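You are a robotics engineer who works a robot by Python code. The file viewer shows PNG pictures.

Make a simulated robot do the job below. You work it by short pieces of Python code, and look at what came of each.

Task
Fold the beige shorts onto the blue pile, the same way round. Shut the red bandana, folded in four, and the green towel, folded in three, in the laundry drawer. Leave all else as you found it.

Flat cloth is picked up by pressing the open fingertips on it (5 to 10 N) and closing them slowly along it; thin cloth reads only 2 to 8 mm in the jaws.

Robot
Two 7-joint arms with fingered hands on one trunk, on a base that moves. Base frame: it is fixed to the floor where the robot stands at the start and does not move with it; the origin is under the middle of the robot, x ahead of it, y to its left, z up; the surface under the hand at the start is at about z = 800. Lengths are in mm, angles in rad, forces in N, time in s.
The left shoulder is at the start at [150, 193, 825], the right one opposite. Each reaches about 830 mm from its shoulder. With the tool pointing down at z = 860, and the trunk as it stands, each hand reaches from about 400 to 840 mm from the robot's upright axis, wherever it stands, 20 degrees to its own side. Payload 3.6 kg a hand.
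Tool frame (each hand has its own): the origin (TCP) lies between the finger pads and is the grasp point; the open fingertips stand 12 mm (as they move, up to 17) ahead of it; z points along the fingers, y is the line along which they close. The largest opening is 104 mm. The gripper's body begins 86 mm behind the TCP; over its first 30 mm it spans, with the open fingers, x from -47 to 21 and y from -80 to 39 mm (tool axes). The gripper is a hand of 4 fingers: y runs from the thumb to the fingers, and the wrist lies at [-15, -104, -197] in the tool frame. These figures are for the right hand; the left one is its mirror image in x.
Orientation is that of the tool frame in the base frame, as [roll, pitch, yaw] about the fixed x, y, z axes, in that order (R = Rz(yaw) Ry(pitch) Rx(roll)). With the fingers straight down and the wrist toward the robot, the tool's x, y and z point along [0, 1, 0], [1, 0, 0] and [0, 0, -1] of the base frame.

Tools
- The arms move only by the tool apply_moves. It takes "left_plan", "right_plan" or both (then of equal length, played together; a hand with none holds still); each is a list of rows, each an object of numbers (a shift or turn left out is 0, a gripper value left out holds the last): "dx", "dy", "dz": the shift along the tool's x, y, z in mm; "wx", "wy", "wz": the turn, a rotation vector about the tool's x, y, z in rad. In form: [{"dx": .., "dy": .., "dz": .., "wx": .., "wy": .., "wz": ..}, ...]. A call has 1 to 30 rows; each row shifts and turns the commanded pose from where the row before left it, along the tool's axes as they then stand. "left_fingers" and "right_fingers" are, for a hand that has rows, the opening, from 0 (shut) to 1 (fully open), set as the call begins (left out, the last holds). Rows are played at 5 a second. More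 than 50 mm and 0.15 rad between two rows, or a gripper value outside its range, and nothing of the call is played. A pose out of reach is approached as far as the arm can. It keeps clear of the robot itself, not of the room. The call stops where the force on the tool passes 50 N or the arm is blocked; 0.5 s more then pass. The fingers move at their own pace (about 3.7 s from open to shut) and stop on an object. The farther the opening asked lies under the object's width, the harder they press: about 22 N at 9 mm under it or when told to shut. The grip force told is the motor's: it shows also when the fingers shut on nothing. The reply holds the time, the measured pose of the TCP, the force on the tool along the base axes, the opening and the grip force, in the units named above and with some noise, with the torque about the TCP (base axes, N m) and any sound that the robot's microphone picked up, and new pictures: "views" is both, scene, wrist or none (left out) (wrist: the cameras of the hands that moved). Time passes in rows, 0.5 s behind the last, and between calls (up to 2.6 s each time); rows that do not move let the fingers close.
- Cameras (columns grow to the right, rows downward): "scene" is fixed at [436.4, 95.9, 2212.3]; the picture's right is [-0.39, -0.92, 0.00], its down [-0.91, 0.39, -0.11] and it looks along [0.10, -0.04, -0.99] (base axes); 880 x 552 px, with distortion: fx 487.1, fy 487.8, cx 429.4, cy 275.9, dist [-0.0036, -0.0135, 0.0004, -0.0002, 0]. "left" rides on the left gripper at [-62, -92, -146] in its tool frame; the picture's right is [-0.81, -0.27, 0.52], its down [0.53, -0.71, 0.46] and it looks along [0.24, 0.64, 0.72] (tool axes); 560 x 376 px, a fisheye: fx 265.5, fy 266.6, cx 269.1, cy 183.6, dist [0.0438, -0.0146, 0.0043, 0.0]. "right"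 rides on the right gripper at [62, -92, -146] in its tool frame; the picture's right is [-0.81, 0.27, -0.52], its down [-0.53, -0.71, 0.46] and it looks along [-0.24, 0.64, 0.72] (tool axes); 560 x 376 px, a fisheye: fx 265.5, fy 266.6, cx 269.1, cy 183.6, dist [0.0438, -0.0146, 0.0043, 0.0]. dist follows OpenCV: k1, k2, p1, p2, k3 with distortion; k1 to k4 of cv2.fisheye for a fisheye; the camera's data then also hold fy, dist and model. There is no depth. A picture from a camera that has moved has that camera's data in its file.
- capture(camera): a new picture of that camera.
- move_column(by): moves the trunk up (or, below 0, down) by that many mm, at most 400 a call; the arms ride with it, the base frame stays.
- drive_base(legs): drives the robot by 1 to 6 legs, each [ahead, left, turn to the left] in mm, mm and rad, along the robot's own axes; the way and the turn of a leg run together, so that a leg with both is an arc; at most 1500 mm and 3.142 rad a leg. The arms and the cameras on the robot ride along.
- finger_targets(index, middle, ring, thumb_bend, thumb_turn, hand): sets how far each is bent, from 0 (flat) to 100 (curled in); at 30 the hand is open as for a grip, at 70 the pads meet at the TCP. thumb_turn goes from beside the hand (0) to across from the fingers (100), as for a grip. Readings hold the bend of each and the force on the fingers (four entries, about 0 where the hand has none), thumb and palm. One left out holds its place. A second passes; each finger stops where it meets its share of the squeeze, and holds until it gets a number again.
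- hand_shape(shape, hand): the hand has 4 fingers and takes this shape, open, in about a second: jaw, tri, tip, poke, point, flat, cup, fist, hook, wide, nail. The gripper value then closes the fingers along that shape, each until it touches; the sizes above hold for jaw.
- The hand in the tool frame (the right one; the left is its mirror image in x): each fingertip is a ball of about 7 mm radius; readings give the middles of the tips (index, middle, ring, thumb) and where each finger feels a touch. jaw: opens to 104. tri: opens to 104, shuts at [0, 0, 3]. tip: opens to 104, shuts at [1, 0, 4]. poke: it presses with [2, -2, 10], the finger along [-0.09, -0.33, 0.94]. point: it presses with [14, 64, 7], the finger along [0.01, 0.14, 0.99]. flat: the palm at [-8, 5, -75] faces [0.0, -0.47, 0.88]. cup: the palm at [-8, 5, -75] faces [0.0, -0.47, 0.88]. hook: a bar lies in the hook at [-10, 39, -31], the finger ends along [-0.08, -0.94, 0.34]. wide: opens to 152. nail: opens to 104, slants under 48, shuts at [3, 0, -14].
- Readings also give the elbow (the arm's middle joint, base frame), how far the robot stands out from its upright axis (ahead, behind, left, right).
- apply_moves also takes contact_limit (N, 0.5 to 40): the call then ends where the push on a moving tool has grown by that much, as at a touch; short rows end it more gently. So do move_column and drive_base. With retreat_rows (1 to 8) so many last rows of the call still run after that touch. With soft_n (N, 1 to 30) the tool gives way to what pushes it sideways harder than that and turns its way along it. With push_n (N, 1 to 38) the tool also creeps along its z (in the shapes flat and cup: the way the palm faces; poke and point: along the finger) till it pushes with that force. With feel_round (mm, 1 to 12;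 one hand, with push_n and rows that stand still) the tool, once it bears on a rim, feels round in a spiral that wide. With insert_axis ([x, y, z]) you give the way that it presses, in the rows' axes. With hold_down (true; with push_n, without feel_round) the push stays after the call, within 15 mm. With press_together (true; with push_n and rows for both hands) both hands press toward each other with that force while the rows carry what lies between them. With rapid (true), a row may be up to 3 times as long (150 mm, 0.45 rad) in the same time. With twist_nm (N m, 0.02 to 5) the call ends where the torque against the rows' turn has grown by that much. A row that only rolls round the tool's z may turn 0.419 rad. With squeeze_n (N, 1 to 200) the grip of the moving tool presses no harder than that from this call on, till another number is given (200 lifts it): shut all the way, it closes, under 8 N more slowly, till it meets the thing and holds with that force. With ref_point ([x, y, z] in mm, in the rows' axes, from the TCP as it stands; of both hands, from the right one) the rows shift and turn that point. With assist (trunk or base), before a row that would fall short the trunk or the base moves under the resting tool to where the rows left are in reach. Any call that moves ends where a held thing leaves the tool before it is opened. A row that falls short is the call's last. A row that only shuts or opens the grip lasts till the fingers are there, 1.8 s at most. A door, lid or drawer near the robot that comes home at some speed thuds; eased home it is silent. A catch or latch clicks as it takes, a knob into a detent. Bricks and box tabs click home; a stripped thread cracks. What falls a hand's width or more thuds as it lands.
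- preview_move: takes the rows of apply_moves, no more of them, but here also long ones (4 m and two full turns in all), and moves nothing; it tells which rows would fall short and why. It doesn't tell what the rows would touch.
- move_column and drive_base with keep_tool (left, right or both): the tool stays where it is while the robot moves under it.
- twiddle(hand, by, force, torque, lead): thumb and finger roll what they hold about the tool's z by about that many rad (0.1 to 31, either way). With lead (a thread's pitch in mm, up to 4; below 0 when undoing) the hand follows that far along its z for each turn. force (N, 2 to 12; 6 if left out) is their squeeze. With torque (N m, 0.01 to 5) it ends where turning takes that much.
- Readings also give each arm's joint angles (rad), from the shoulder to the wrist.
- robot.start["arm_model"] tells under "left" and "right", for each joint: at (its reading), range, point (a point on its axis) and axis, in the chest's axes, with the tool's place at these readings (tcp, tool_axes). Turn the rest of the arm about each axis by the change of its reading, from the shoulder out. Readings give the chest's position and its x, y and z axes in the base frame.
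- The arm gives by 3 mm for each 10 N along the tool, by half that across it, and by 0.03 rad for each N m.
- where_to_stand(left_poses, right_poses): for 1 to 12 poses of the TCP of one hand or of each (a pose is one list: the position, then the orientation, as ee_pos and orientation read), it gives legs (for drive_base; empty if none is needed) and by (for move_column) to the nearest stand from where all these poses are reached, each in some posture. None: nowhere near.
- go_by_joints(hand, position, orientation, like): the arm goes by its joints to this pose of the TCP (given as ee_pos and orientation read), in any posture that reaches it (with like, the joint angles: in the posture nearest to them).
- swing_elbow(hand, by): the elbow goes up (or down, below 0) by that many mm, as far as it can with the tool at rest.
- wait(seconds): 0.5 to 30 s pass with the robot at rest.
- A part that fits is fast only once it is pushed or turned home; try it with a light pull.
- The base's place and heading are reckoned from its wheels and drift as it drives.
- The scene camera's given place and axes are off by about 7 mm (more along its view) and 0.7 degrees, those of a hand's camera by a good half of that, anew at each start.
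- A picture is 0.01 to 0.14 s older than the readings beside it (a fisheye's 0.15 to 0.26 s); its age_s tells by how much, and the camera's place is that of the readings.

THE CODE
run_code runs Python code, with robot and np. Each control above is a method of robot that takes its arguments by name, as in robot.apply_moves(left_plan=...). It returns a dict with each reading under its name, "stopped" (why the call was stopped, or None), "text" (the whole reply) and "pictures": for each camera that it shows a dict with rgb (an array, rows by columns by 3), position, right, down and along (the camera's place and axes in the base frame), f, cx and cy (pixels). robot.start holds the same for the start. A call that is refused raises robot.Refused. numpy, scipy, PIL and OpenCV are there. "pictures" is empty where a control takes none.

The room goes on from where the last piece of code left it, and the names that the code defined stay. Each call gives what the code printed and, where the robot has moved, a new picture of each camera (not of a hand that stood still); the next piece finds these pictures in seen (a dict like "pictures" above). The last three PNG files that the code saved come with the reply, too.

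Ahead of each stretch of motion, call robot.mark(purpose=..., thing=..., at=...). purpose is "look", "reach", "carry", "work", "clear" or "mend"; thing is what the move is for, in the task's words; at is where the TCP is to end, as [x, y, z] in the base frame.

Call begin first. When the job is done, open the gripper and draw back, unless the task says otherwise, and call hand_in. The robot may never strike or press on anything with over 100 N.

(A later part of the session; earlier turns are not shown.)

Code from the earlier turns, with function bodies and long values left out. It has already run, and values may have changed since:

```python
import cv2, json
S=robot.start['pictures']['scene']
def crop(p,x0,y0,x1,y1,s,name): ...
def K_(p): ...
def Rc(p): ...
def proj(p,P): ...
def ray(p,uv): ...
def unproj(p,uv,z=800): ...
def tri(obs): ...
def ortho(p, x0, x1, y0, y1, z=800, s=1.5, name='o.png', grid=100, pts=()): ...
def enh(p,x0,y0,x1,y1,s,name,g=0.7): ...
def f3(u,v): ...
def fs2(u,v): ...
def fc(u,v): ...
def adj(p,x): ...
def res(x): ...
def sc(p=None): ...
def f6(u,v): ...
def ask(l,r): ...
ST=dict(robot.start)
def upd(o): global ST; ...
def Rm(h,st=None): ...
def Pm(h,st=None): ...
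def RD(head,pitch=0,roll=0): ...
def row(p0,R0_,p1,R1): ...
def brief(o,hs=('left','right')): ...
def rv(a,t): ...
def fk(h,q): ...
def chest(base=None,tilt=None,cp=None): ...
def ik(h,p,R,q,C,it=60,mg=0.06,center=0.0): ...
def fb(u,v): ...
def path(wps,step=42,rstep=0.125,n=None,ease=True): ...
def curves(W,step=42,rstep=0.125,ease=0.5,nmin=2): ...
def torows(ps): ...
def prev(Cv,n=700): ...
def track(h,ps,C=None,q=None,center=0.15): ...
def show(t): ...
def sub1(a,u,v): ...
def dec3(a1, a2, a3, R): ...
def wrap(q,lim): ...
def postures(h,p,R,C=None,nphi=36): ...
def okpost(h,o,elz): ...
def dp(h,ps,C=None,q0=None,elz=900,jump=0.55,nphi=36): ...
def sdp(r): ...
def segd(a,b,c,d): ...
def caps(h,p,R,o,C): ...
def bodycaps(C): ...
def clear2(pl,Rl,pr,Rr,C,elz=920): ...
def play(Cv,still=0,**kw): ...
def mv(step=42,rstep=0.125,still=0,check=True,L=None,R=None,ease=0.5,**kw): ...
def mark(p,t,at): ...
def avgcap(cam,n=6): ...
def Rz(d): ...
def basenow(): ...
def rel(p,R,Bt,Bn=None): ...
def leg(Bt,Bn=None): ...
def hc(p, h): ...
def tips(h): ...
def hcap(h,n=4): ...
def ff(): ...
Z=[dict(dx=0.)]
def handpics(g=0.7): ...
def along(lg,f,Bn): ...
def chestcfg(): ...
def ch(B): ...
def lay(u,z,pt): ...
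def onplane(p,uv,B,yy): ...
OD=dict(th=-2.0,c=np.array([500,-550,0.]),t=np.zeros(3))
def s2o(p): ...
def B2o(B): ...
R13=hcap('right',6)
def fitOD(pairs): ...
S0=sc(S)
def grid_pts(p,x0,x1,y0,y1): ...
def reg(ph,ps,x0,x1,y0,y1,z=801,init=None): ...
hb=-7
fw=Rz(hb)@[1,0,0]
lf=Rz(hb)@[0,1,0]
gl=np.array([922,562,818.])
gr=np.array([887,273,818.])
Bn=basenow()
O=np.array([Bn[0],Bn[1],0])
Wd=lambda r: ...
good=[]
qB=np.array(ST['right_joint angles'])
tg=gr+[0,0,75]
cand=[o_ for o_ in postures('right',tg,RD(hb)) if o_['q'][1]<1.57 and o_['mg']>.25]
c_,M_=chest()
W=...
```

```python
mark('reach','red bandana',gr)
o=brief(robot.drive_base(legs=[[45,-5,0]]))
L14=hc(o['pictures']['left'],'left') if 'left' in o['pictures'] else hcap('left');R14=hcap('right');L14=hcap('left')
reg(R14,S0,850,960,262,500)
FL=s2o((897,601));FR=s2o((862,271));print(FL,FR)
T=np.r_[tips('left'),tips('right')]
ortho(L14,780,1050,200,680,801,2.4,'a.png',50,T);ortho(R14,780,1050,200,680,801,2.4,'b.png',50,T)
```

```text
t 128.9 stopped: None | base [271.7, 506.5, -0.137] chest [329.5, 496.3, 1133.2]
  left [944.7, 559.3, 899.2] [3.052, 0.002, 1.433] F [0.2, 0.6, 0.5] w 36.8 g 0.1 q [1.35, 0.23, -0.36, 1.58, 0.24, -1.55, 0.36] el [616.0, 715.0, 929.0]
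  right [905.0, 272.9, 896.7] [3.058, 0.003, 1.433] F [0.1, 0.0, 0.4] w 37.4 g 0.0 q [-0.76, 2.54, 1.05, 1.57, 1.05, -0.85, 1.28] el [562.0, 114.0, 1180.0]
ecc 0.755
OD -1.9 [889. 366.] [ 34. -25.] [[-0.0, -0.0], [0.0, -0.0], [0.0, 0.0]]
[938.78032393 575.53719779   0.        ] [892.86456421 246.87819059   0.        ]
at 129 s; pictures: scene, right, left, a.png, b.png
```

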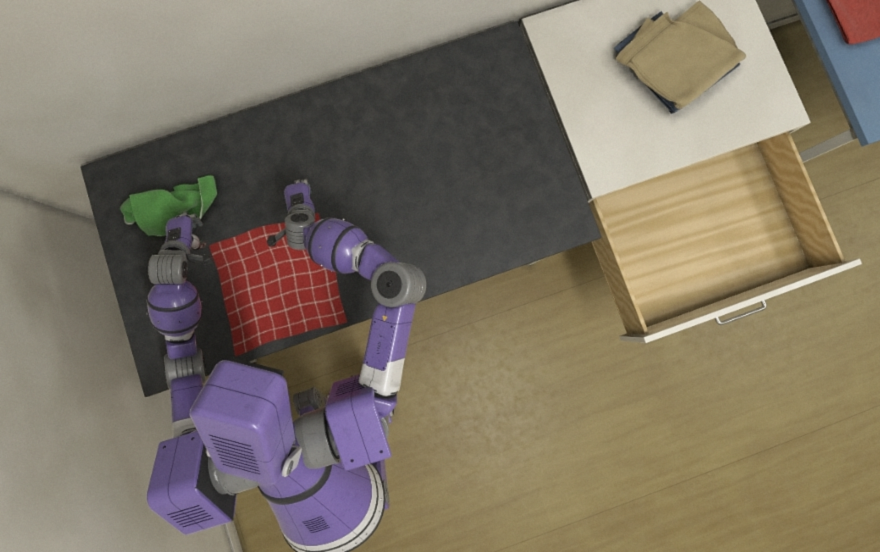

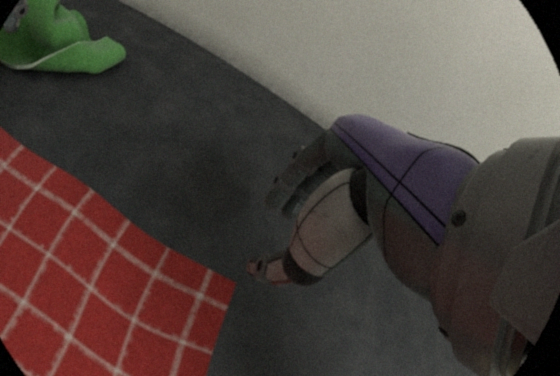

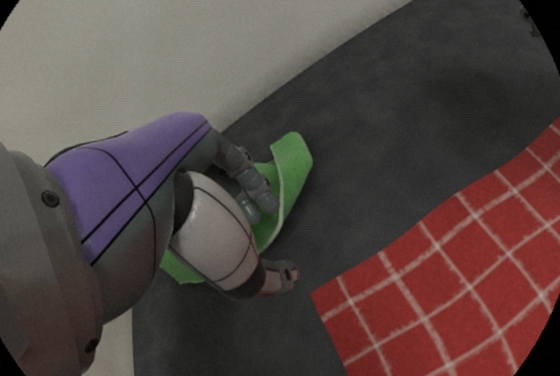

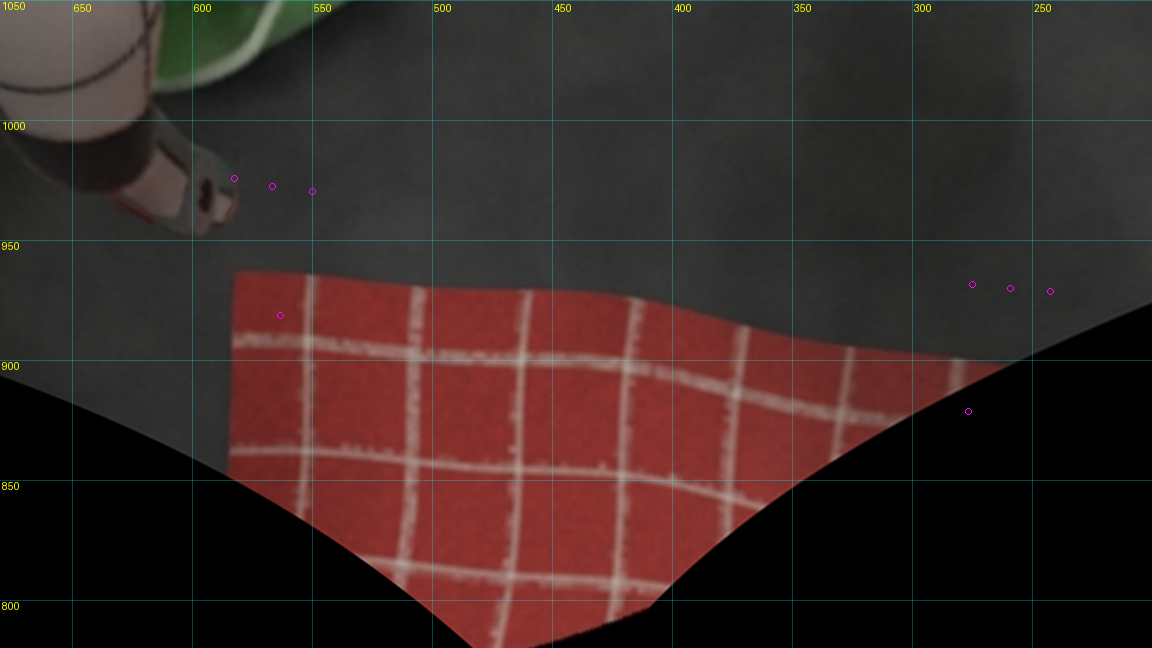

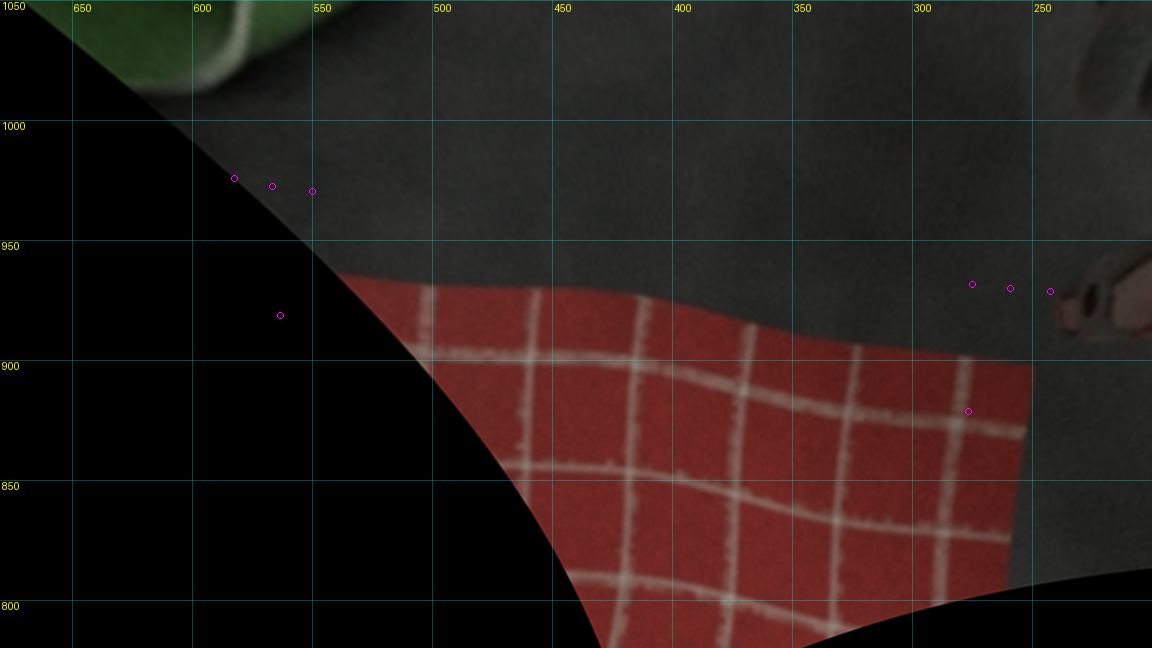

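```python
def pinch(hs=('left','right'),n=7,rows=10,pre=5):
    o=robot.apply_moves(**{h+'_plan':Z*pre for h in hs},push_n=n);brief(o,hs)
    o=robot.apply_moves(**{h+'_plan':Z*rows for h in hs},**{h+'_fingers':0 for h in hs},push_n=n);brief(o,hs);return o
gl=np.array([923,560,817.]);gr=np.array([887,273,817.])
o=mv(L=[(gl+[0,0,30],RD(hb,1)),(gl,RD(hb,1))],R=[(gr+[0,0,30],RD(hb,1)),(gr,RD(hb,1))],step=25)
mark('work','red bandana',gr)
o=pinch(rows=8)
_=handpics(0.6)
ortho(sc(),480,1000,200,720,801,1.8,'c.png',50)
```

```text
5 rows: every row is in reach
t 130.4 stopped: None | base [271.9, 506.5, -0.137] chest [328.5, 496.7, 1133.3]
  left [922.4, 560.3, 817.3] [3.126, -0.002, 1.45] F [0.0, 0.1, 0.0] w 36.8 g 0.0 q [1.2, 0.23, -0.39, 1.55, 0.2, -1.46, 0.39] el [586.0, 718.0, 897.0]
  right [886.3, 273.7, 817.5] [3.126, 0.003, 1.445] F [0.1, -0.3, 0.6] w 37.4 g 0.1 q [-0.89, 2.57, 1.0, 1.54, 0.97, -0.78, 1.35] el [571.0, 119.0, 1145.0]
  # left joints allow a turn about the tool's z of: [1.571, -1.745]
  # right joints allow a turn about the tool's z of: [0.349, -0.349]
t 131.6 stopped: None | base [271.9, 506.5, -0.137] chest [327.5, 496.8, 1133.4]
  left [922.0, 560.1, 812.1] [3.126, -0.002, 1.45] F [-0.1, -0.1, 7.2] w 37.1 g 0.0 q [1.2, 0.23, -0.39, 1.54, 0.2, -1.45, 0.38] el [585.0, 717.0, 896.0]
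  right [886.0, 274.0, 812.7] [3.126, 0.003, 1.445] F [-0.7, -0.3, 7.5] w 37.8 g 0.0 q [-0.9, 2.57, 1.0, 1.52, 0.96, -0.77, 1.35] el [573.0, 119.9, 1142.0]
  # left joints allow a turn about the tool's z of: [1.571, -1.745]
  # right joints allow a turn about the tool's z of: [0.175, -0.349]
t 135.2 stopped: None | base [271.9, 506.5, -0.137] chest [327.5, 496.6, 1133.3]
  left [921.9, 559.5, 811.7] [3.121, 0.0, 1.449] F [-0.9, -1.1, 7.1] w 0.0 g 22.4 q [1.19, 0.23, -0.39, 1.55, 0.2, -1.44, 0.39] el [583.0, 718.0, 894.0]
  right [886.2, 273.6, 812.3] [3.122, 0.002, 1.445] F [0.3, 0.1, 6.8] w 0.0 g 22.5 q [-0.9, 2.57, 1.0, 1.53, 0.96, -0.76, 1.36] el [572.0, 119.0, 1141.0]
  # left joints allow a turn about the tool's z of: [1.571, -1.745]
  # right joints allow a turn about the tool's z of: [0.175, -0.349]
at 135 s; pictures: scene, right, left, a.png, b.png, c.png
```

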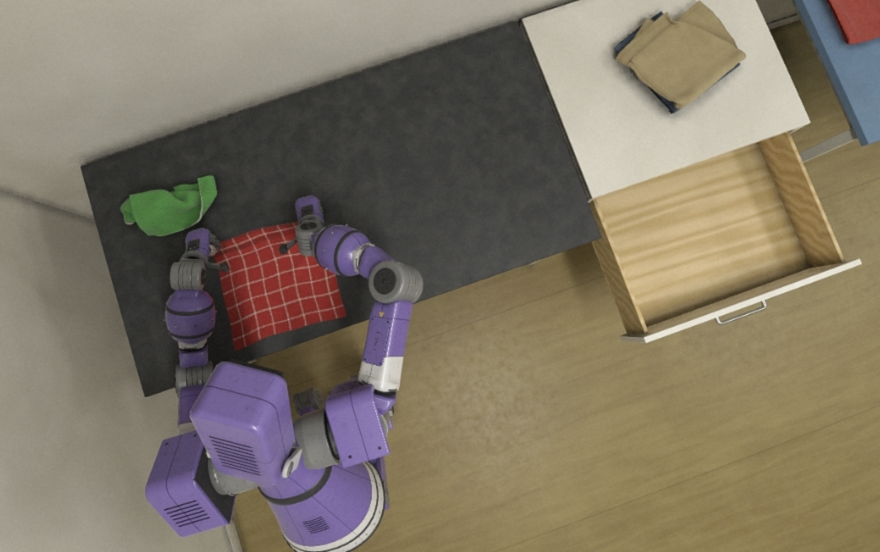

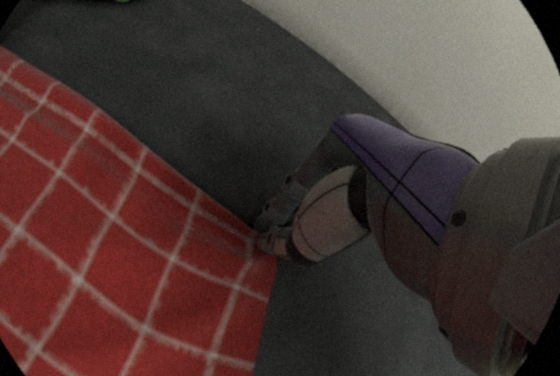

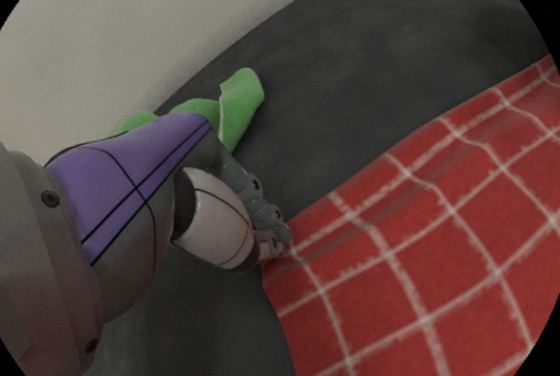

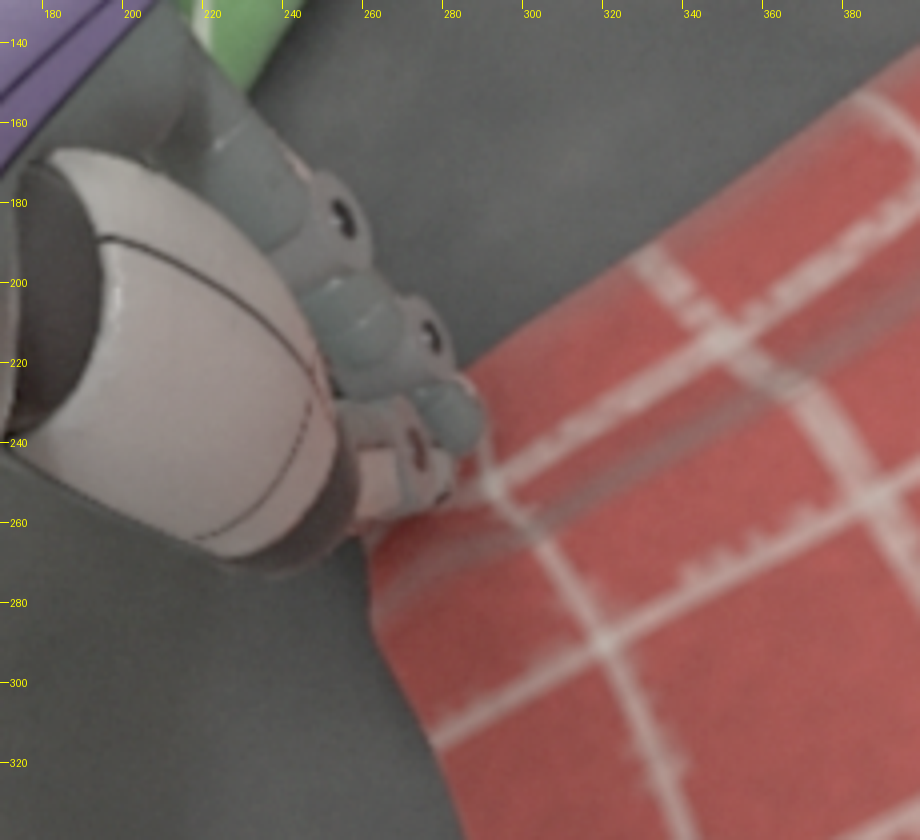

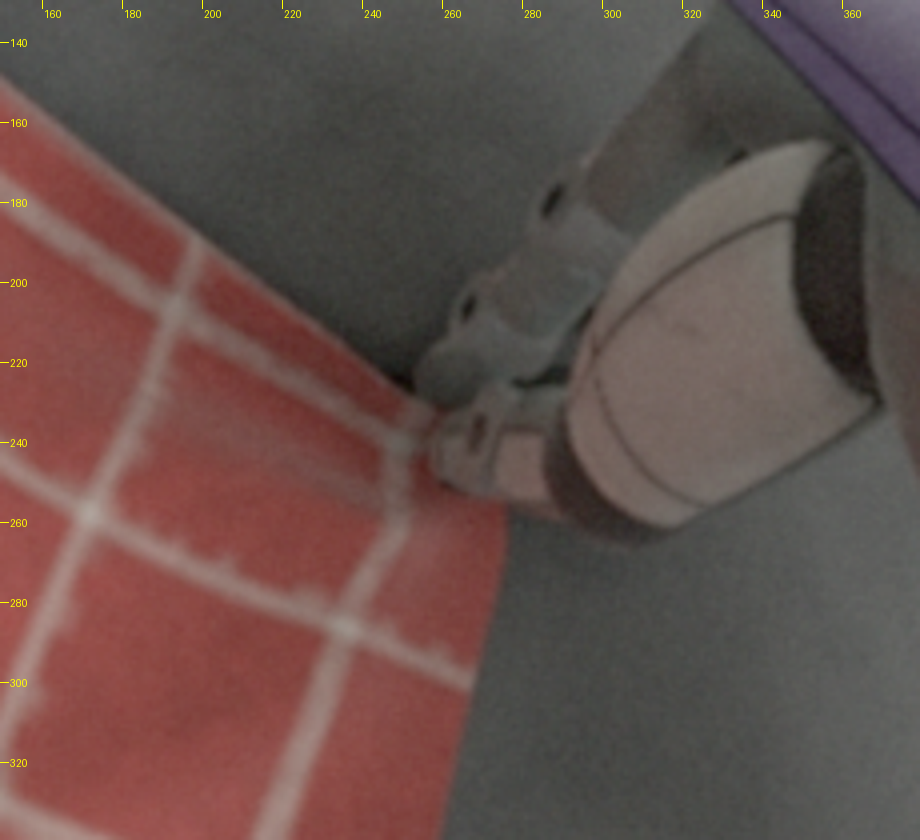

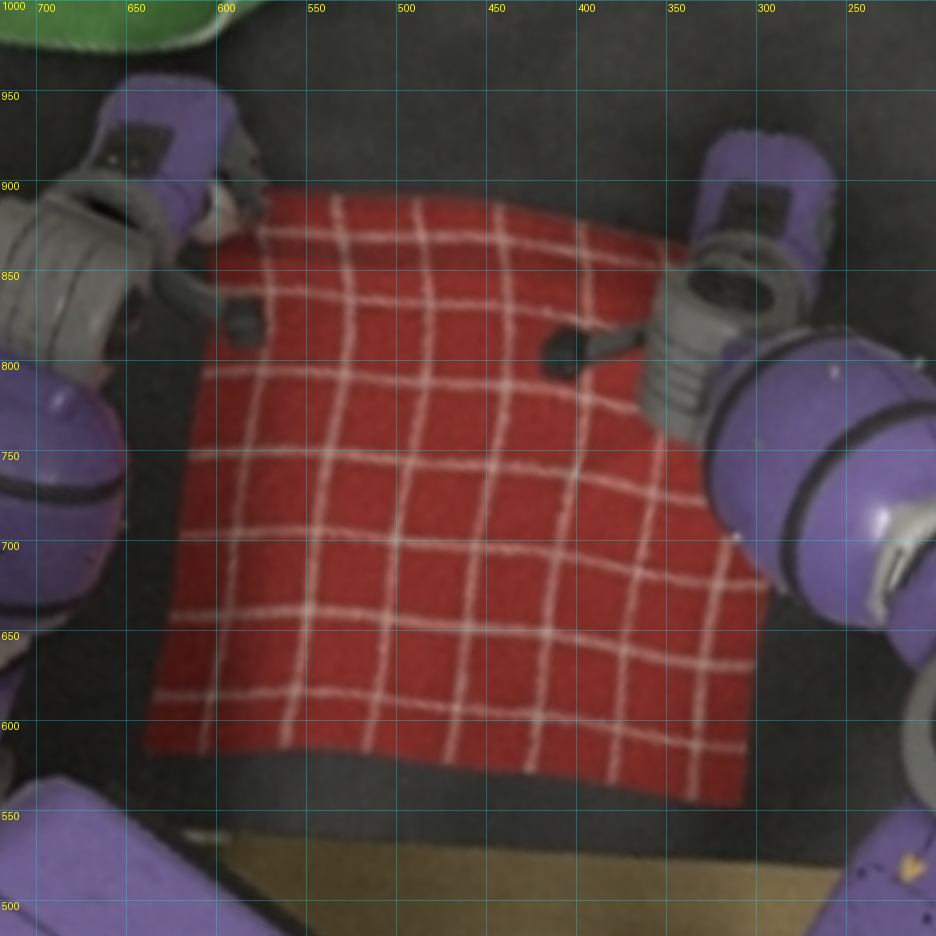

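```python
gl,gr=Pm('left'),Pm('right')
mark('work','red bandana',gr-fw*300+[0,0,15])
o=mv(L=[(gl-fw*2+[0,0,14],RD(hb,1)),(gl-fw*18+[0,0,55],RD(hb,4))],R=[(gr-fw*2+[0,0,14],RD(hb,1)),(gr-fw*18+[0,0,55],RD(hb,4))],step=15)
_=handpics(0.6)
```

```text
5 rows: every row is in reach
t 136.7 stopped: None | base [271.9, 506.5, -0.137] chest [328.5, 496.6, 1133.7]
  left [904.5, 562.5, 862.9] [3.077, 0.0, 1.45] F [-0.1, 0.0, 0.3] w 0.0 g 22.1 q [1.2, 0.25, -0.37, 1.73, 0.21, -1.58, 0.4] el [585.0, 725.0, 898.0]
  right [868.5, 275.1, 863.1] [3.072, 0.0, 1.452] F [0.0, -0.3, 0.0] w 0.0 g 22.2 q [-0.8, 2.48, 1.03, 1.72, 0.91, -0.86, 1.4] el [551.0, 97.0, 1167.0]
  # left joints allow a turn about the tool's z of: [2.094, -2.094]
  # right joints allow a turn about the tool's z of: [0.524, -0.524]
at 138 s; pictures: scene, right, left, a.png, b.png
```

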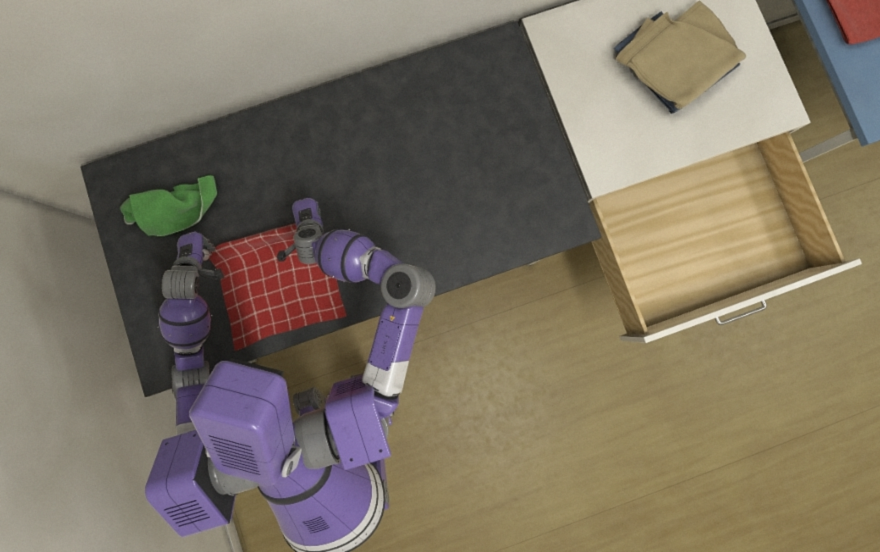

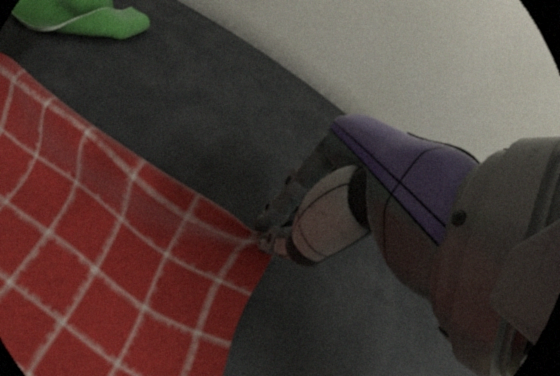

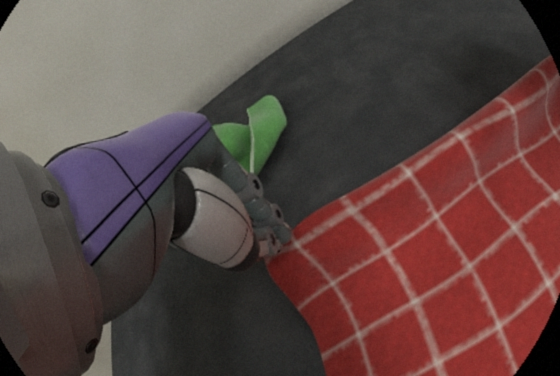

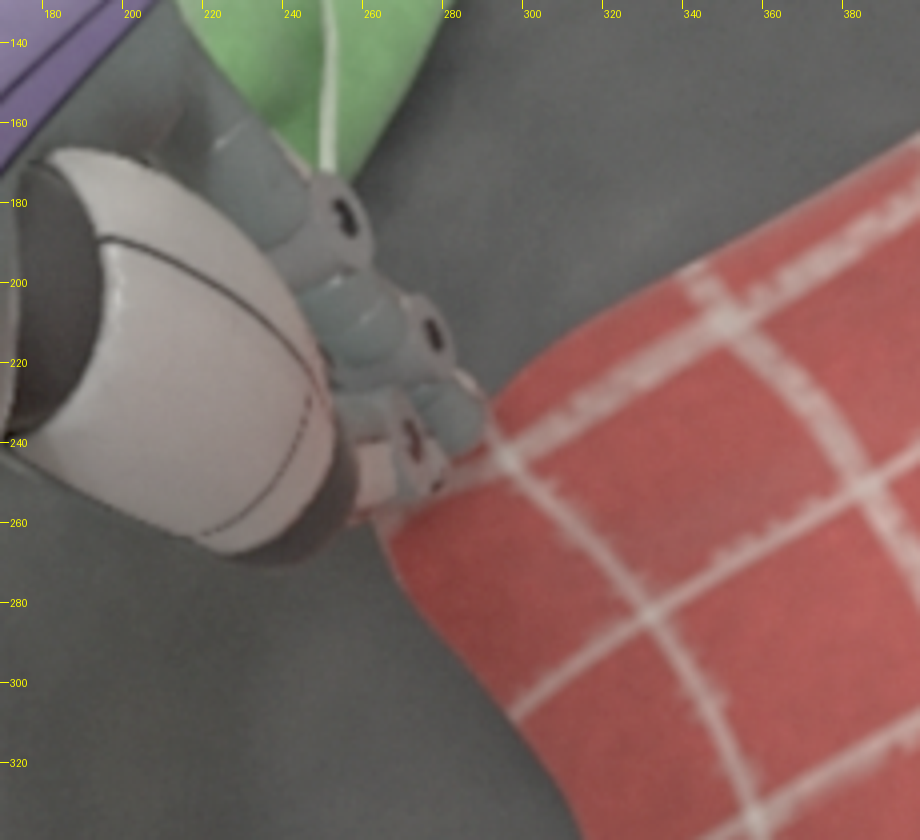

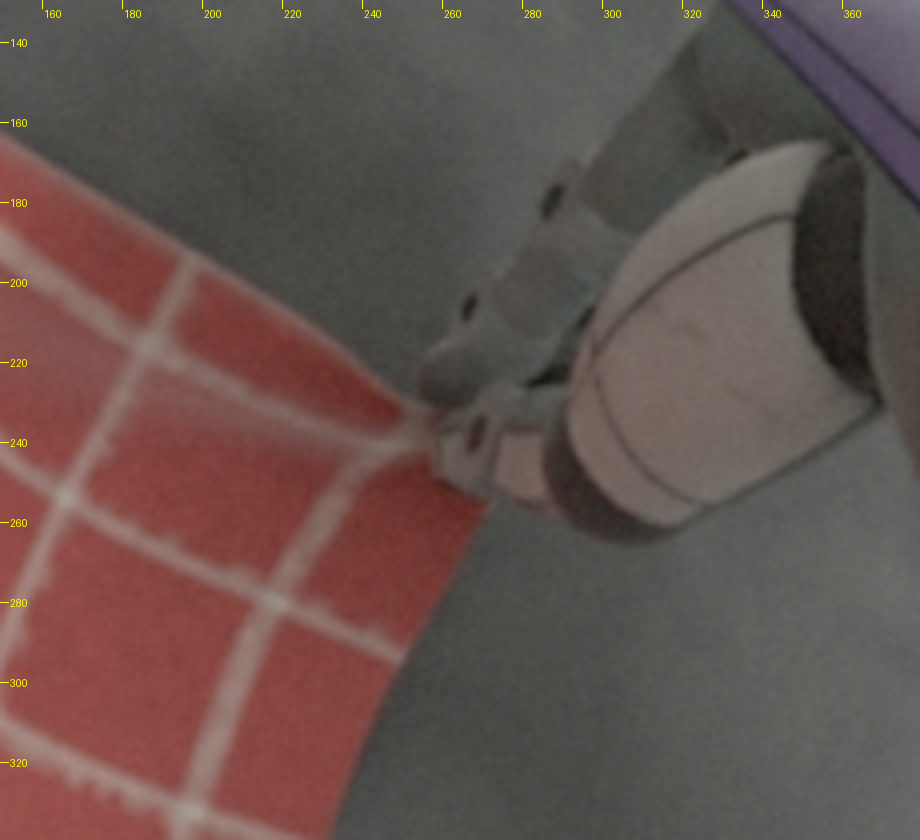

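```python
NL=s2o((582,639));NR=s2o((553,308));print(NL,NR)
el=NL+fw*25-lf*21.5;er=NR+fw*25+lf*23;print(el,er,np.linalg.norm(el-er),np.linalg.norm(Pm('left')-Pm('right')))
a=(el+fw*(141+72)+[0,0,908],RD(hb,16));b=(er+fw*(141+72)+[0,0,908],RD(hb,16))
bk=fw*150
prev(curves({'left':[a,(el+bk+fw*25+[0,0,870],RD(hb,40)),(el+bk+[0,0,830],RD(hb,55))],'right':[b,(er+bk+fw*25+[0,0,870],RD(hb,40)),(er+bk+[0,0,830],RD(hb,55))]}))
o=mv(L=[a],R=[b],step=18,rstep=0.07)
Bn=basenow();o=brief(robot.drive_base(legs=[leg((Bn[0]-bk[0],Bn[1]-bk[1],Bn[2]))]))
ortho(sc(o['pictures']['scene']),480,1000,200,720,801,1.8,'c.png',50)
L15=hcap('left');R15=hcap('right');T=np.r_[tips('left'),tips('right')]
ortho(L15,520,900,230,700,801,2.2,'a.png',50,T);ortho(R15,520,900,230,700,801,2.2,'b.png',50,T)
```

```text
[625.21248827 623.95426547   0.        ] [585.2602973  294.09698961   0.        ]
[647.40595118 599.56778963   0.        ] [612.87694599 313.87881752   0.        ] 287.7680332920183 289.64599082328067
9 rows: every row is in reach
5 rows: every row is in reach
t 140.2 stopped: None | base [271.9, 506.5, -0.137] chest [328.6, 496.6, 1133.7]
  left [859.4, 573.4, 907.7] [2.859, -0.002, 1.451] F [0.1, 0.0, 0.1] w 0.0 g 21.7 q [1.04, 0.32, -0.34, 2.1, 0.12, -1.59, 0.46] el [549.0, 752.0, 874.0]
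  right [823.9, 287.8, 908.8] [2.862, 0.002, 1.45] F [-0.4, -0.3, 0.1] w 0.0 g 22.4 q [-0.74, 2.34, 1.04, 2.09, 0.56, -1.07, 1.68] el [519.0, 67.0, 1174.0]
  # left joints allow a turn about the tool's z of: [3.84, -1.571]
  # right joints allow a turn about the tool's z of: [0.873, -0.873]
t 142.0 stopped: None | base [120.3, 525.6, -0.136] chest [181.0, 514.9, 1133.7]
  left [711.6, 592.0, 908.1] [2.859, -0.002, 1.451] F [-0.2, 0.4, 0.7] w 0.0 g 22.5 q [1.04, 0.33, -0.34, 2.1, 0.12, -1.59, 0.46] el [402.0, 770.0, 874.0]
  right [677.1, 305.9, 908.7] [2.864, 0.002, 1.45] F [-0.4, -0.4, 0.8] w 0.0 g 21.8 q [-0.74, 2.34, 1.04, 2.08, 0.57, -1.07, 1.68] el [372.0, 85.0, 1173.9]
at 142 s; pictures: scene, right, left, c.png, a.png, b.png
```

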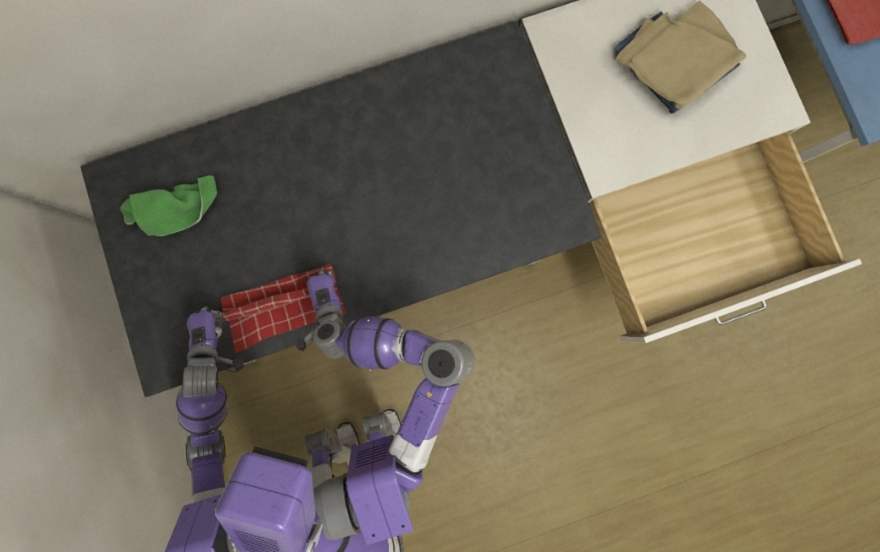

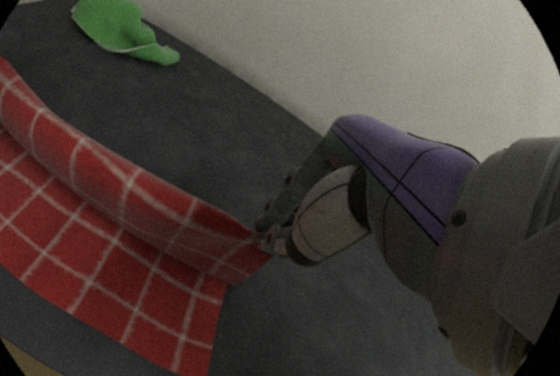

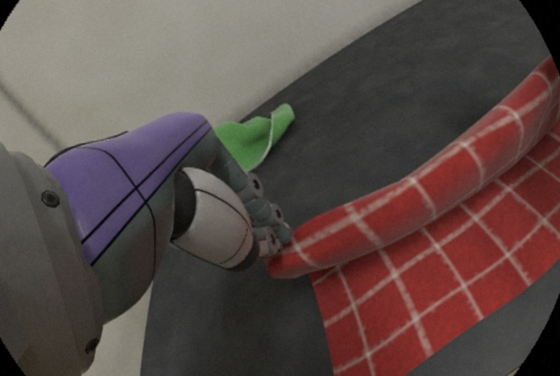

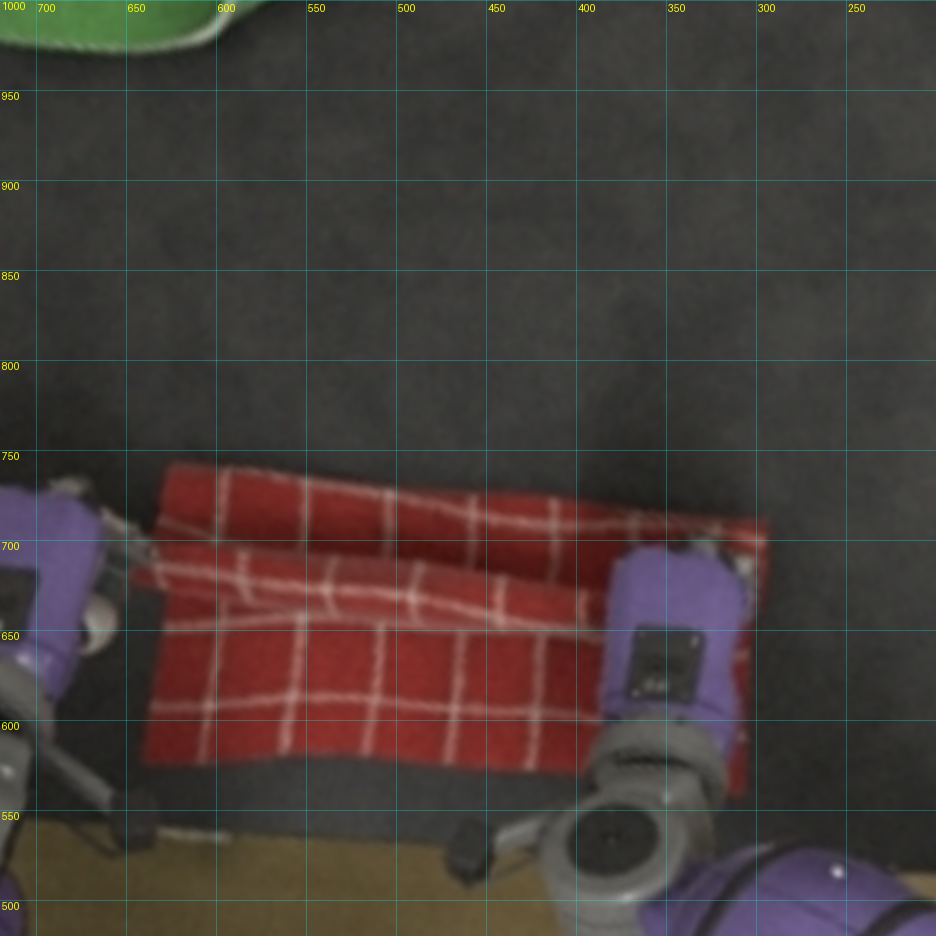

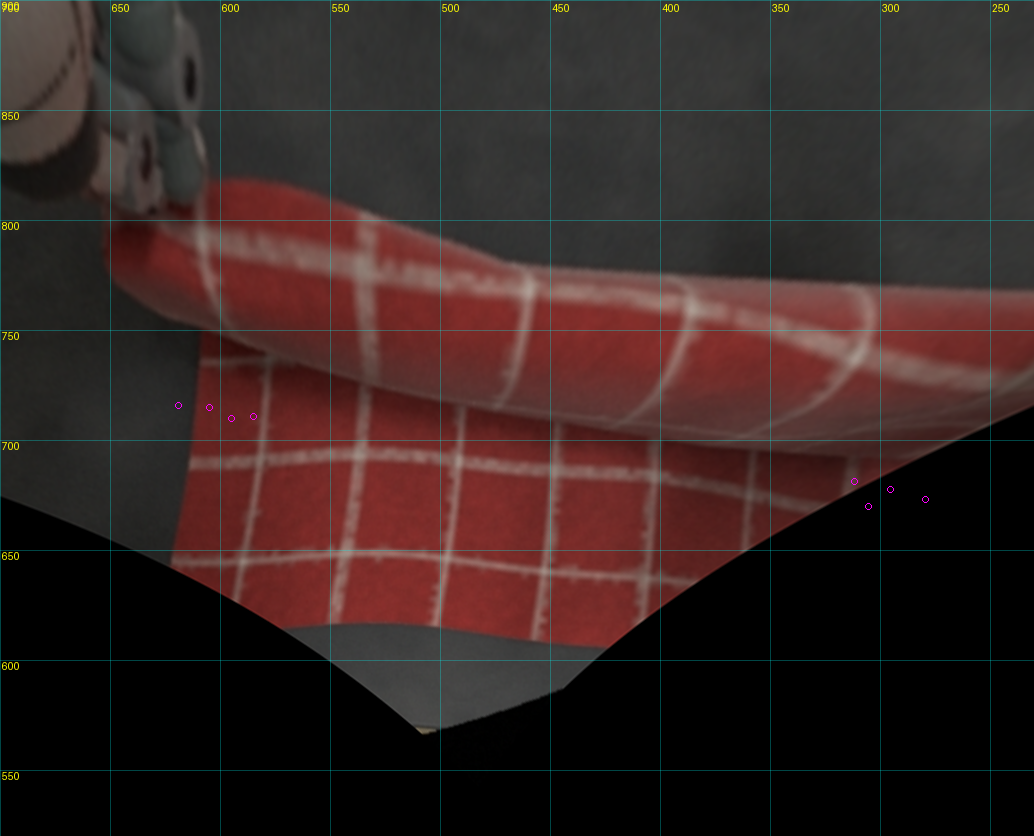

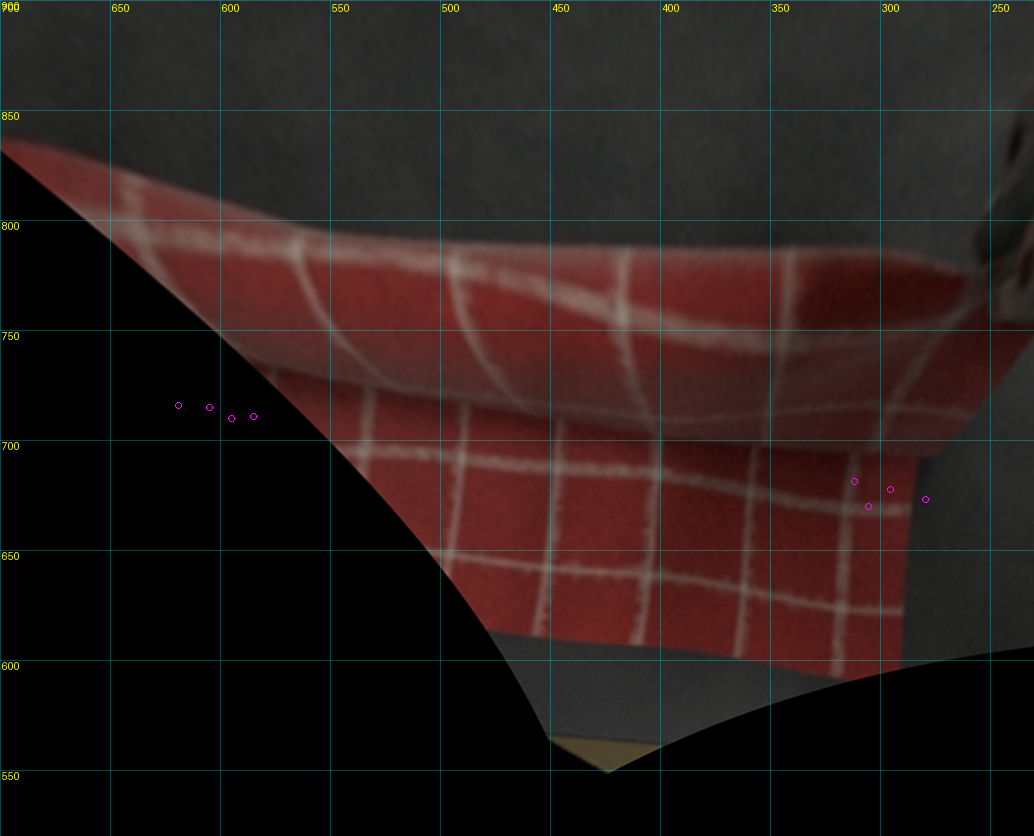

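```python
el=np.array([633,601,0.]);er=np.array([612,312,0.])
o=mv(L=[(el+fw*30+[0,0,872],RD(hb,38)),(el+[0,0,831],RD(hb,55))],R=[(er+fw*30+[0,0,872],RD(hb,38)),(er+[0,0,831],RD(hb,55))],step=13,rstep=0.08,still=3)
ortho(sc(avgcap('scene',3)),480,800,250,720,801,2.4,'c.png',50)
```

```text
10 rows: every row is in reach
t 145.0 stopped: None | base [119.8, 525.7, -0.136] chest [181.2, 514.8, 1133.2]
  left [632.8, 600.5, 830.4] [2.183, -0.002, 1.448] F [-0.1, 0.1, 0.1] w 0.0 g 21.6 q [0.2, 0.18, -0.24, 2.17, -0.97, -0.37, 1.02] el [154.0, 763.0, 823.0]
  right [612.0, 312.2, 830.6] [2.183, -0.002, 1.45] F [-0.2, -0.4, 1.2] w 0.0 g 21.7 q [-1.16, 2.52, 0.63, 2.13, -0.63, -1.82, 2.31] el [406.0, 121.0, 1064.0]
  # left joints allow a turn about the tool's z of: [5.061, -0.175]
  # right joints allow a turn about the tool's z of: [0.0, -2.094]
at 145 s; pictures: scene, right, left, c.png
```

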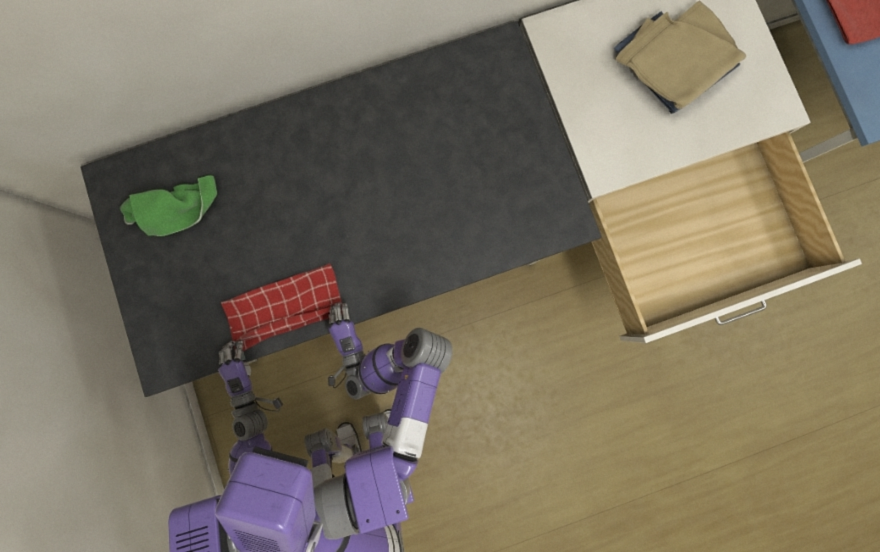

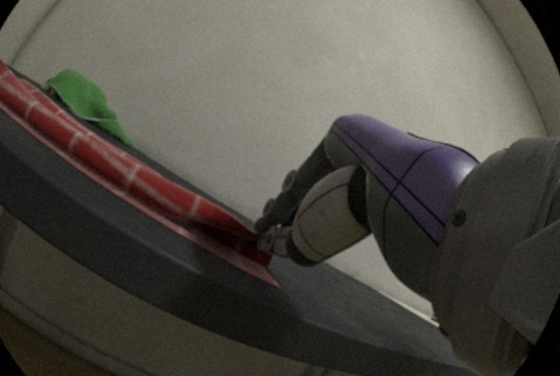

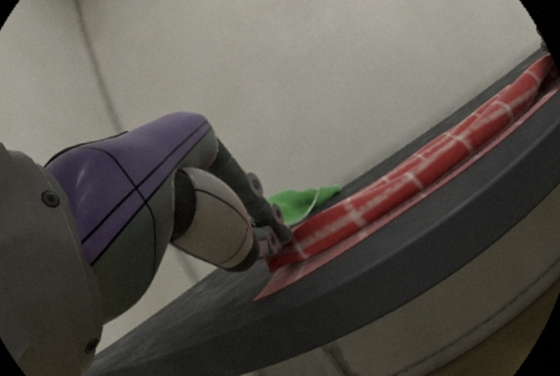

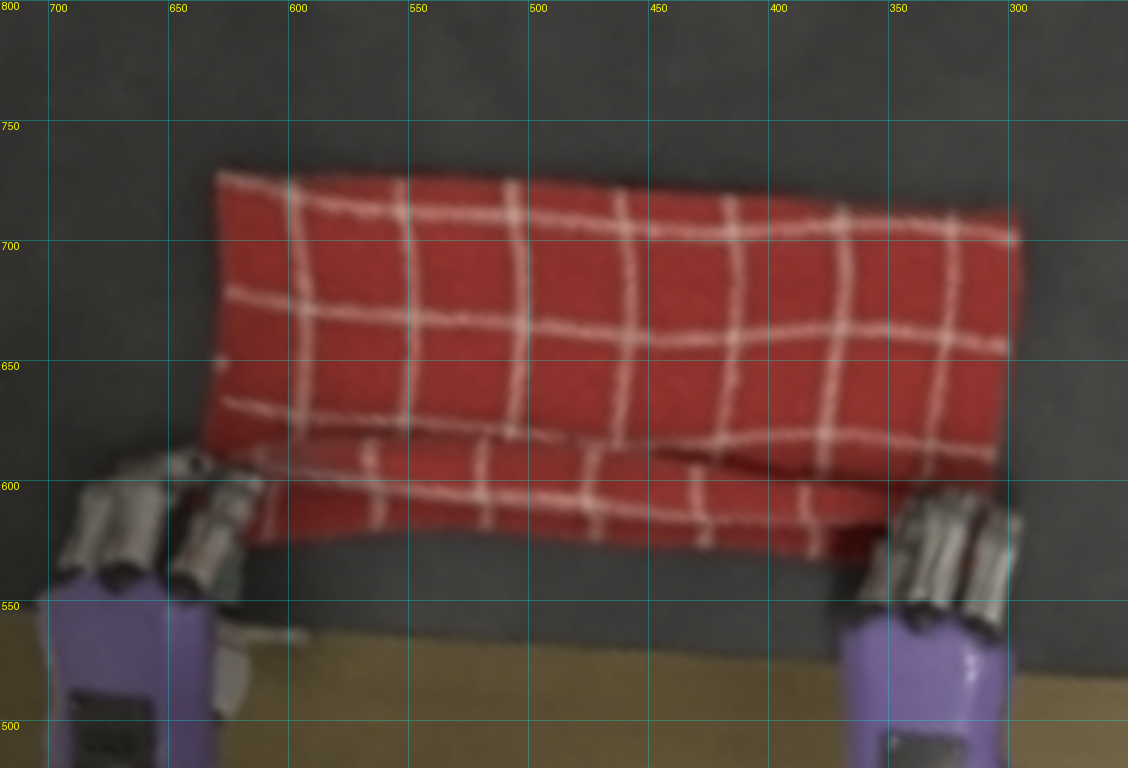

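```python
mark('mend','red bandana',er+fw*20+[0,0,828])
o=mv(L=[(el+fw*35+[0,0,878],RD(hb,45)),(el+fw*92+[0,0,915],RD(hb,35))],R=[(er+fw*38+[0,0,878],RD(hb,45)),(er+fw*100+[0,0,915],RD(hb,35))],step=20,rstep=0.08,still=2)
ortho(sc(avgcap('scene',3)),480,800,250,720,801,2.4,'a.png',50)
o=mv(L=[(el+fw*52+[0,0,868],RD(hb,46)),(el+fw*19+[0,0,829],RD(hb,55))],R=[(er+fw*54+[0,0,868],RD(hb,46)),(er+fw*21+[0,0,829],RD(hb,55))],step=15,rstep=0.08,still=2)
ortho(sc(avgcap('scene',3)),480,800,250,720,801,2.4,'c.png',50)
```

```text
8 rows: every row is in reach
t 147.1 stopped: None | base [119.8, 525.7, -0.136] chest [180.9, 514.8, 1134.2]
  left [724.6, 590.4, 915.2] [2.529, 0.0, 1.452] F [0.1, 0.1, 0.2] w 0.0 g 22.0 q [0.87, 0.4, -0.39, 2.17, -0.12, -1.19, 0.59] el [356.0, 797.0, 856.0]
  right [710.8, 299.4, 914.7] [2.531, 0.001, 1.448] F [-0.5, -0.1, 0.8] w 0.0 g 21.8 q [-0.76, 2.41, 0.86, 2.07, 0.05, -1.16, 2.05] el [387.0, 99.0, 1171.0]
  # left joints allow a turn about the tool's z of: [4.887, -2.094]
  # right joints allow a turn about the tool's z of: [0.873, -2.618]
9 rows: every row is in reach
t 149.7 stopped: None | base [119.8, 525.6, -0.136] chest [181.1, 514.7, 1133.4]
  left [651.4, 598.9, 829.0] [2.185, 0.004, 1.448] F [-0.1, 0.2, 0.2] w 0.0 g 22.1 q [0.27, 0.21, -0.26, 2.12, -0.96, -0.4, 1.04] el [176.0, 768.0, 820.0]
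  right [633.2, 309.4, 828.9] [2.182, 0.002, 1.451] F [-0.2, -0.4, 1.3] w 0.0 g 22.1 q [-1.15, 2.52, 0.66, 2.06, -0.6, -1.74, 2.32] el [407.0, 122.0, 1066.0]
  # left joints allow a turn about the tool's z of: [5.236, -0.175]
  # right joints allow a turn about the tool's z of: [0.0, -2.094]
at 150 s; pictures: scene, right, left, a.png, c.png
```

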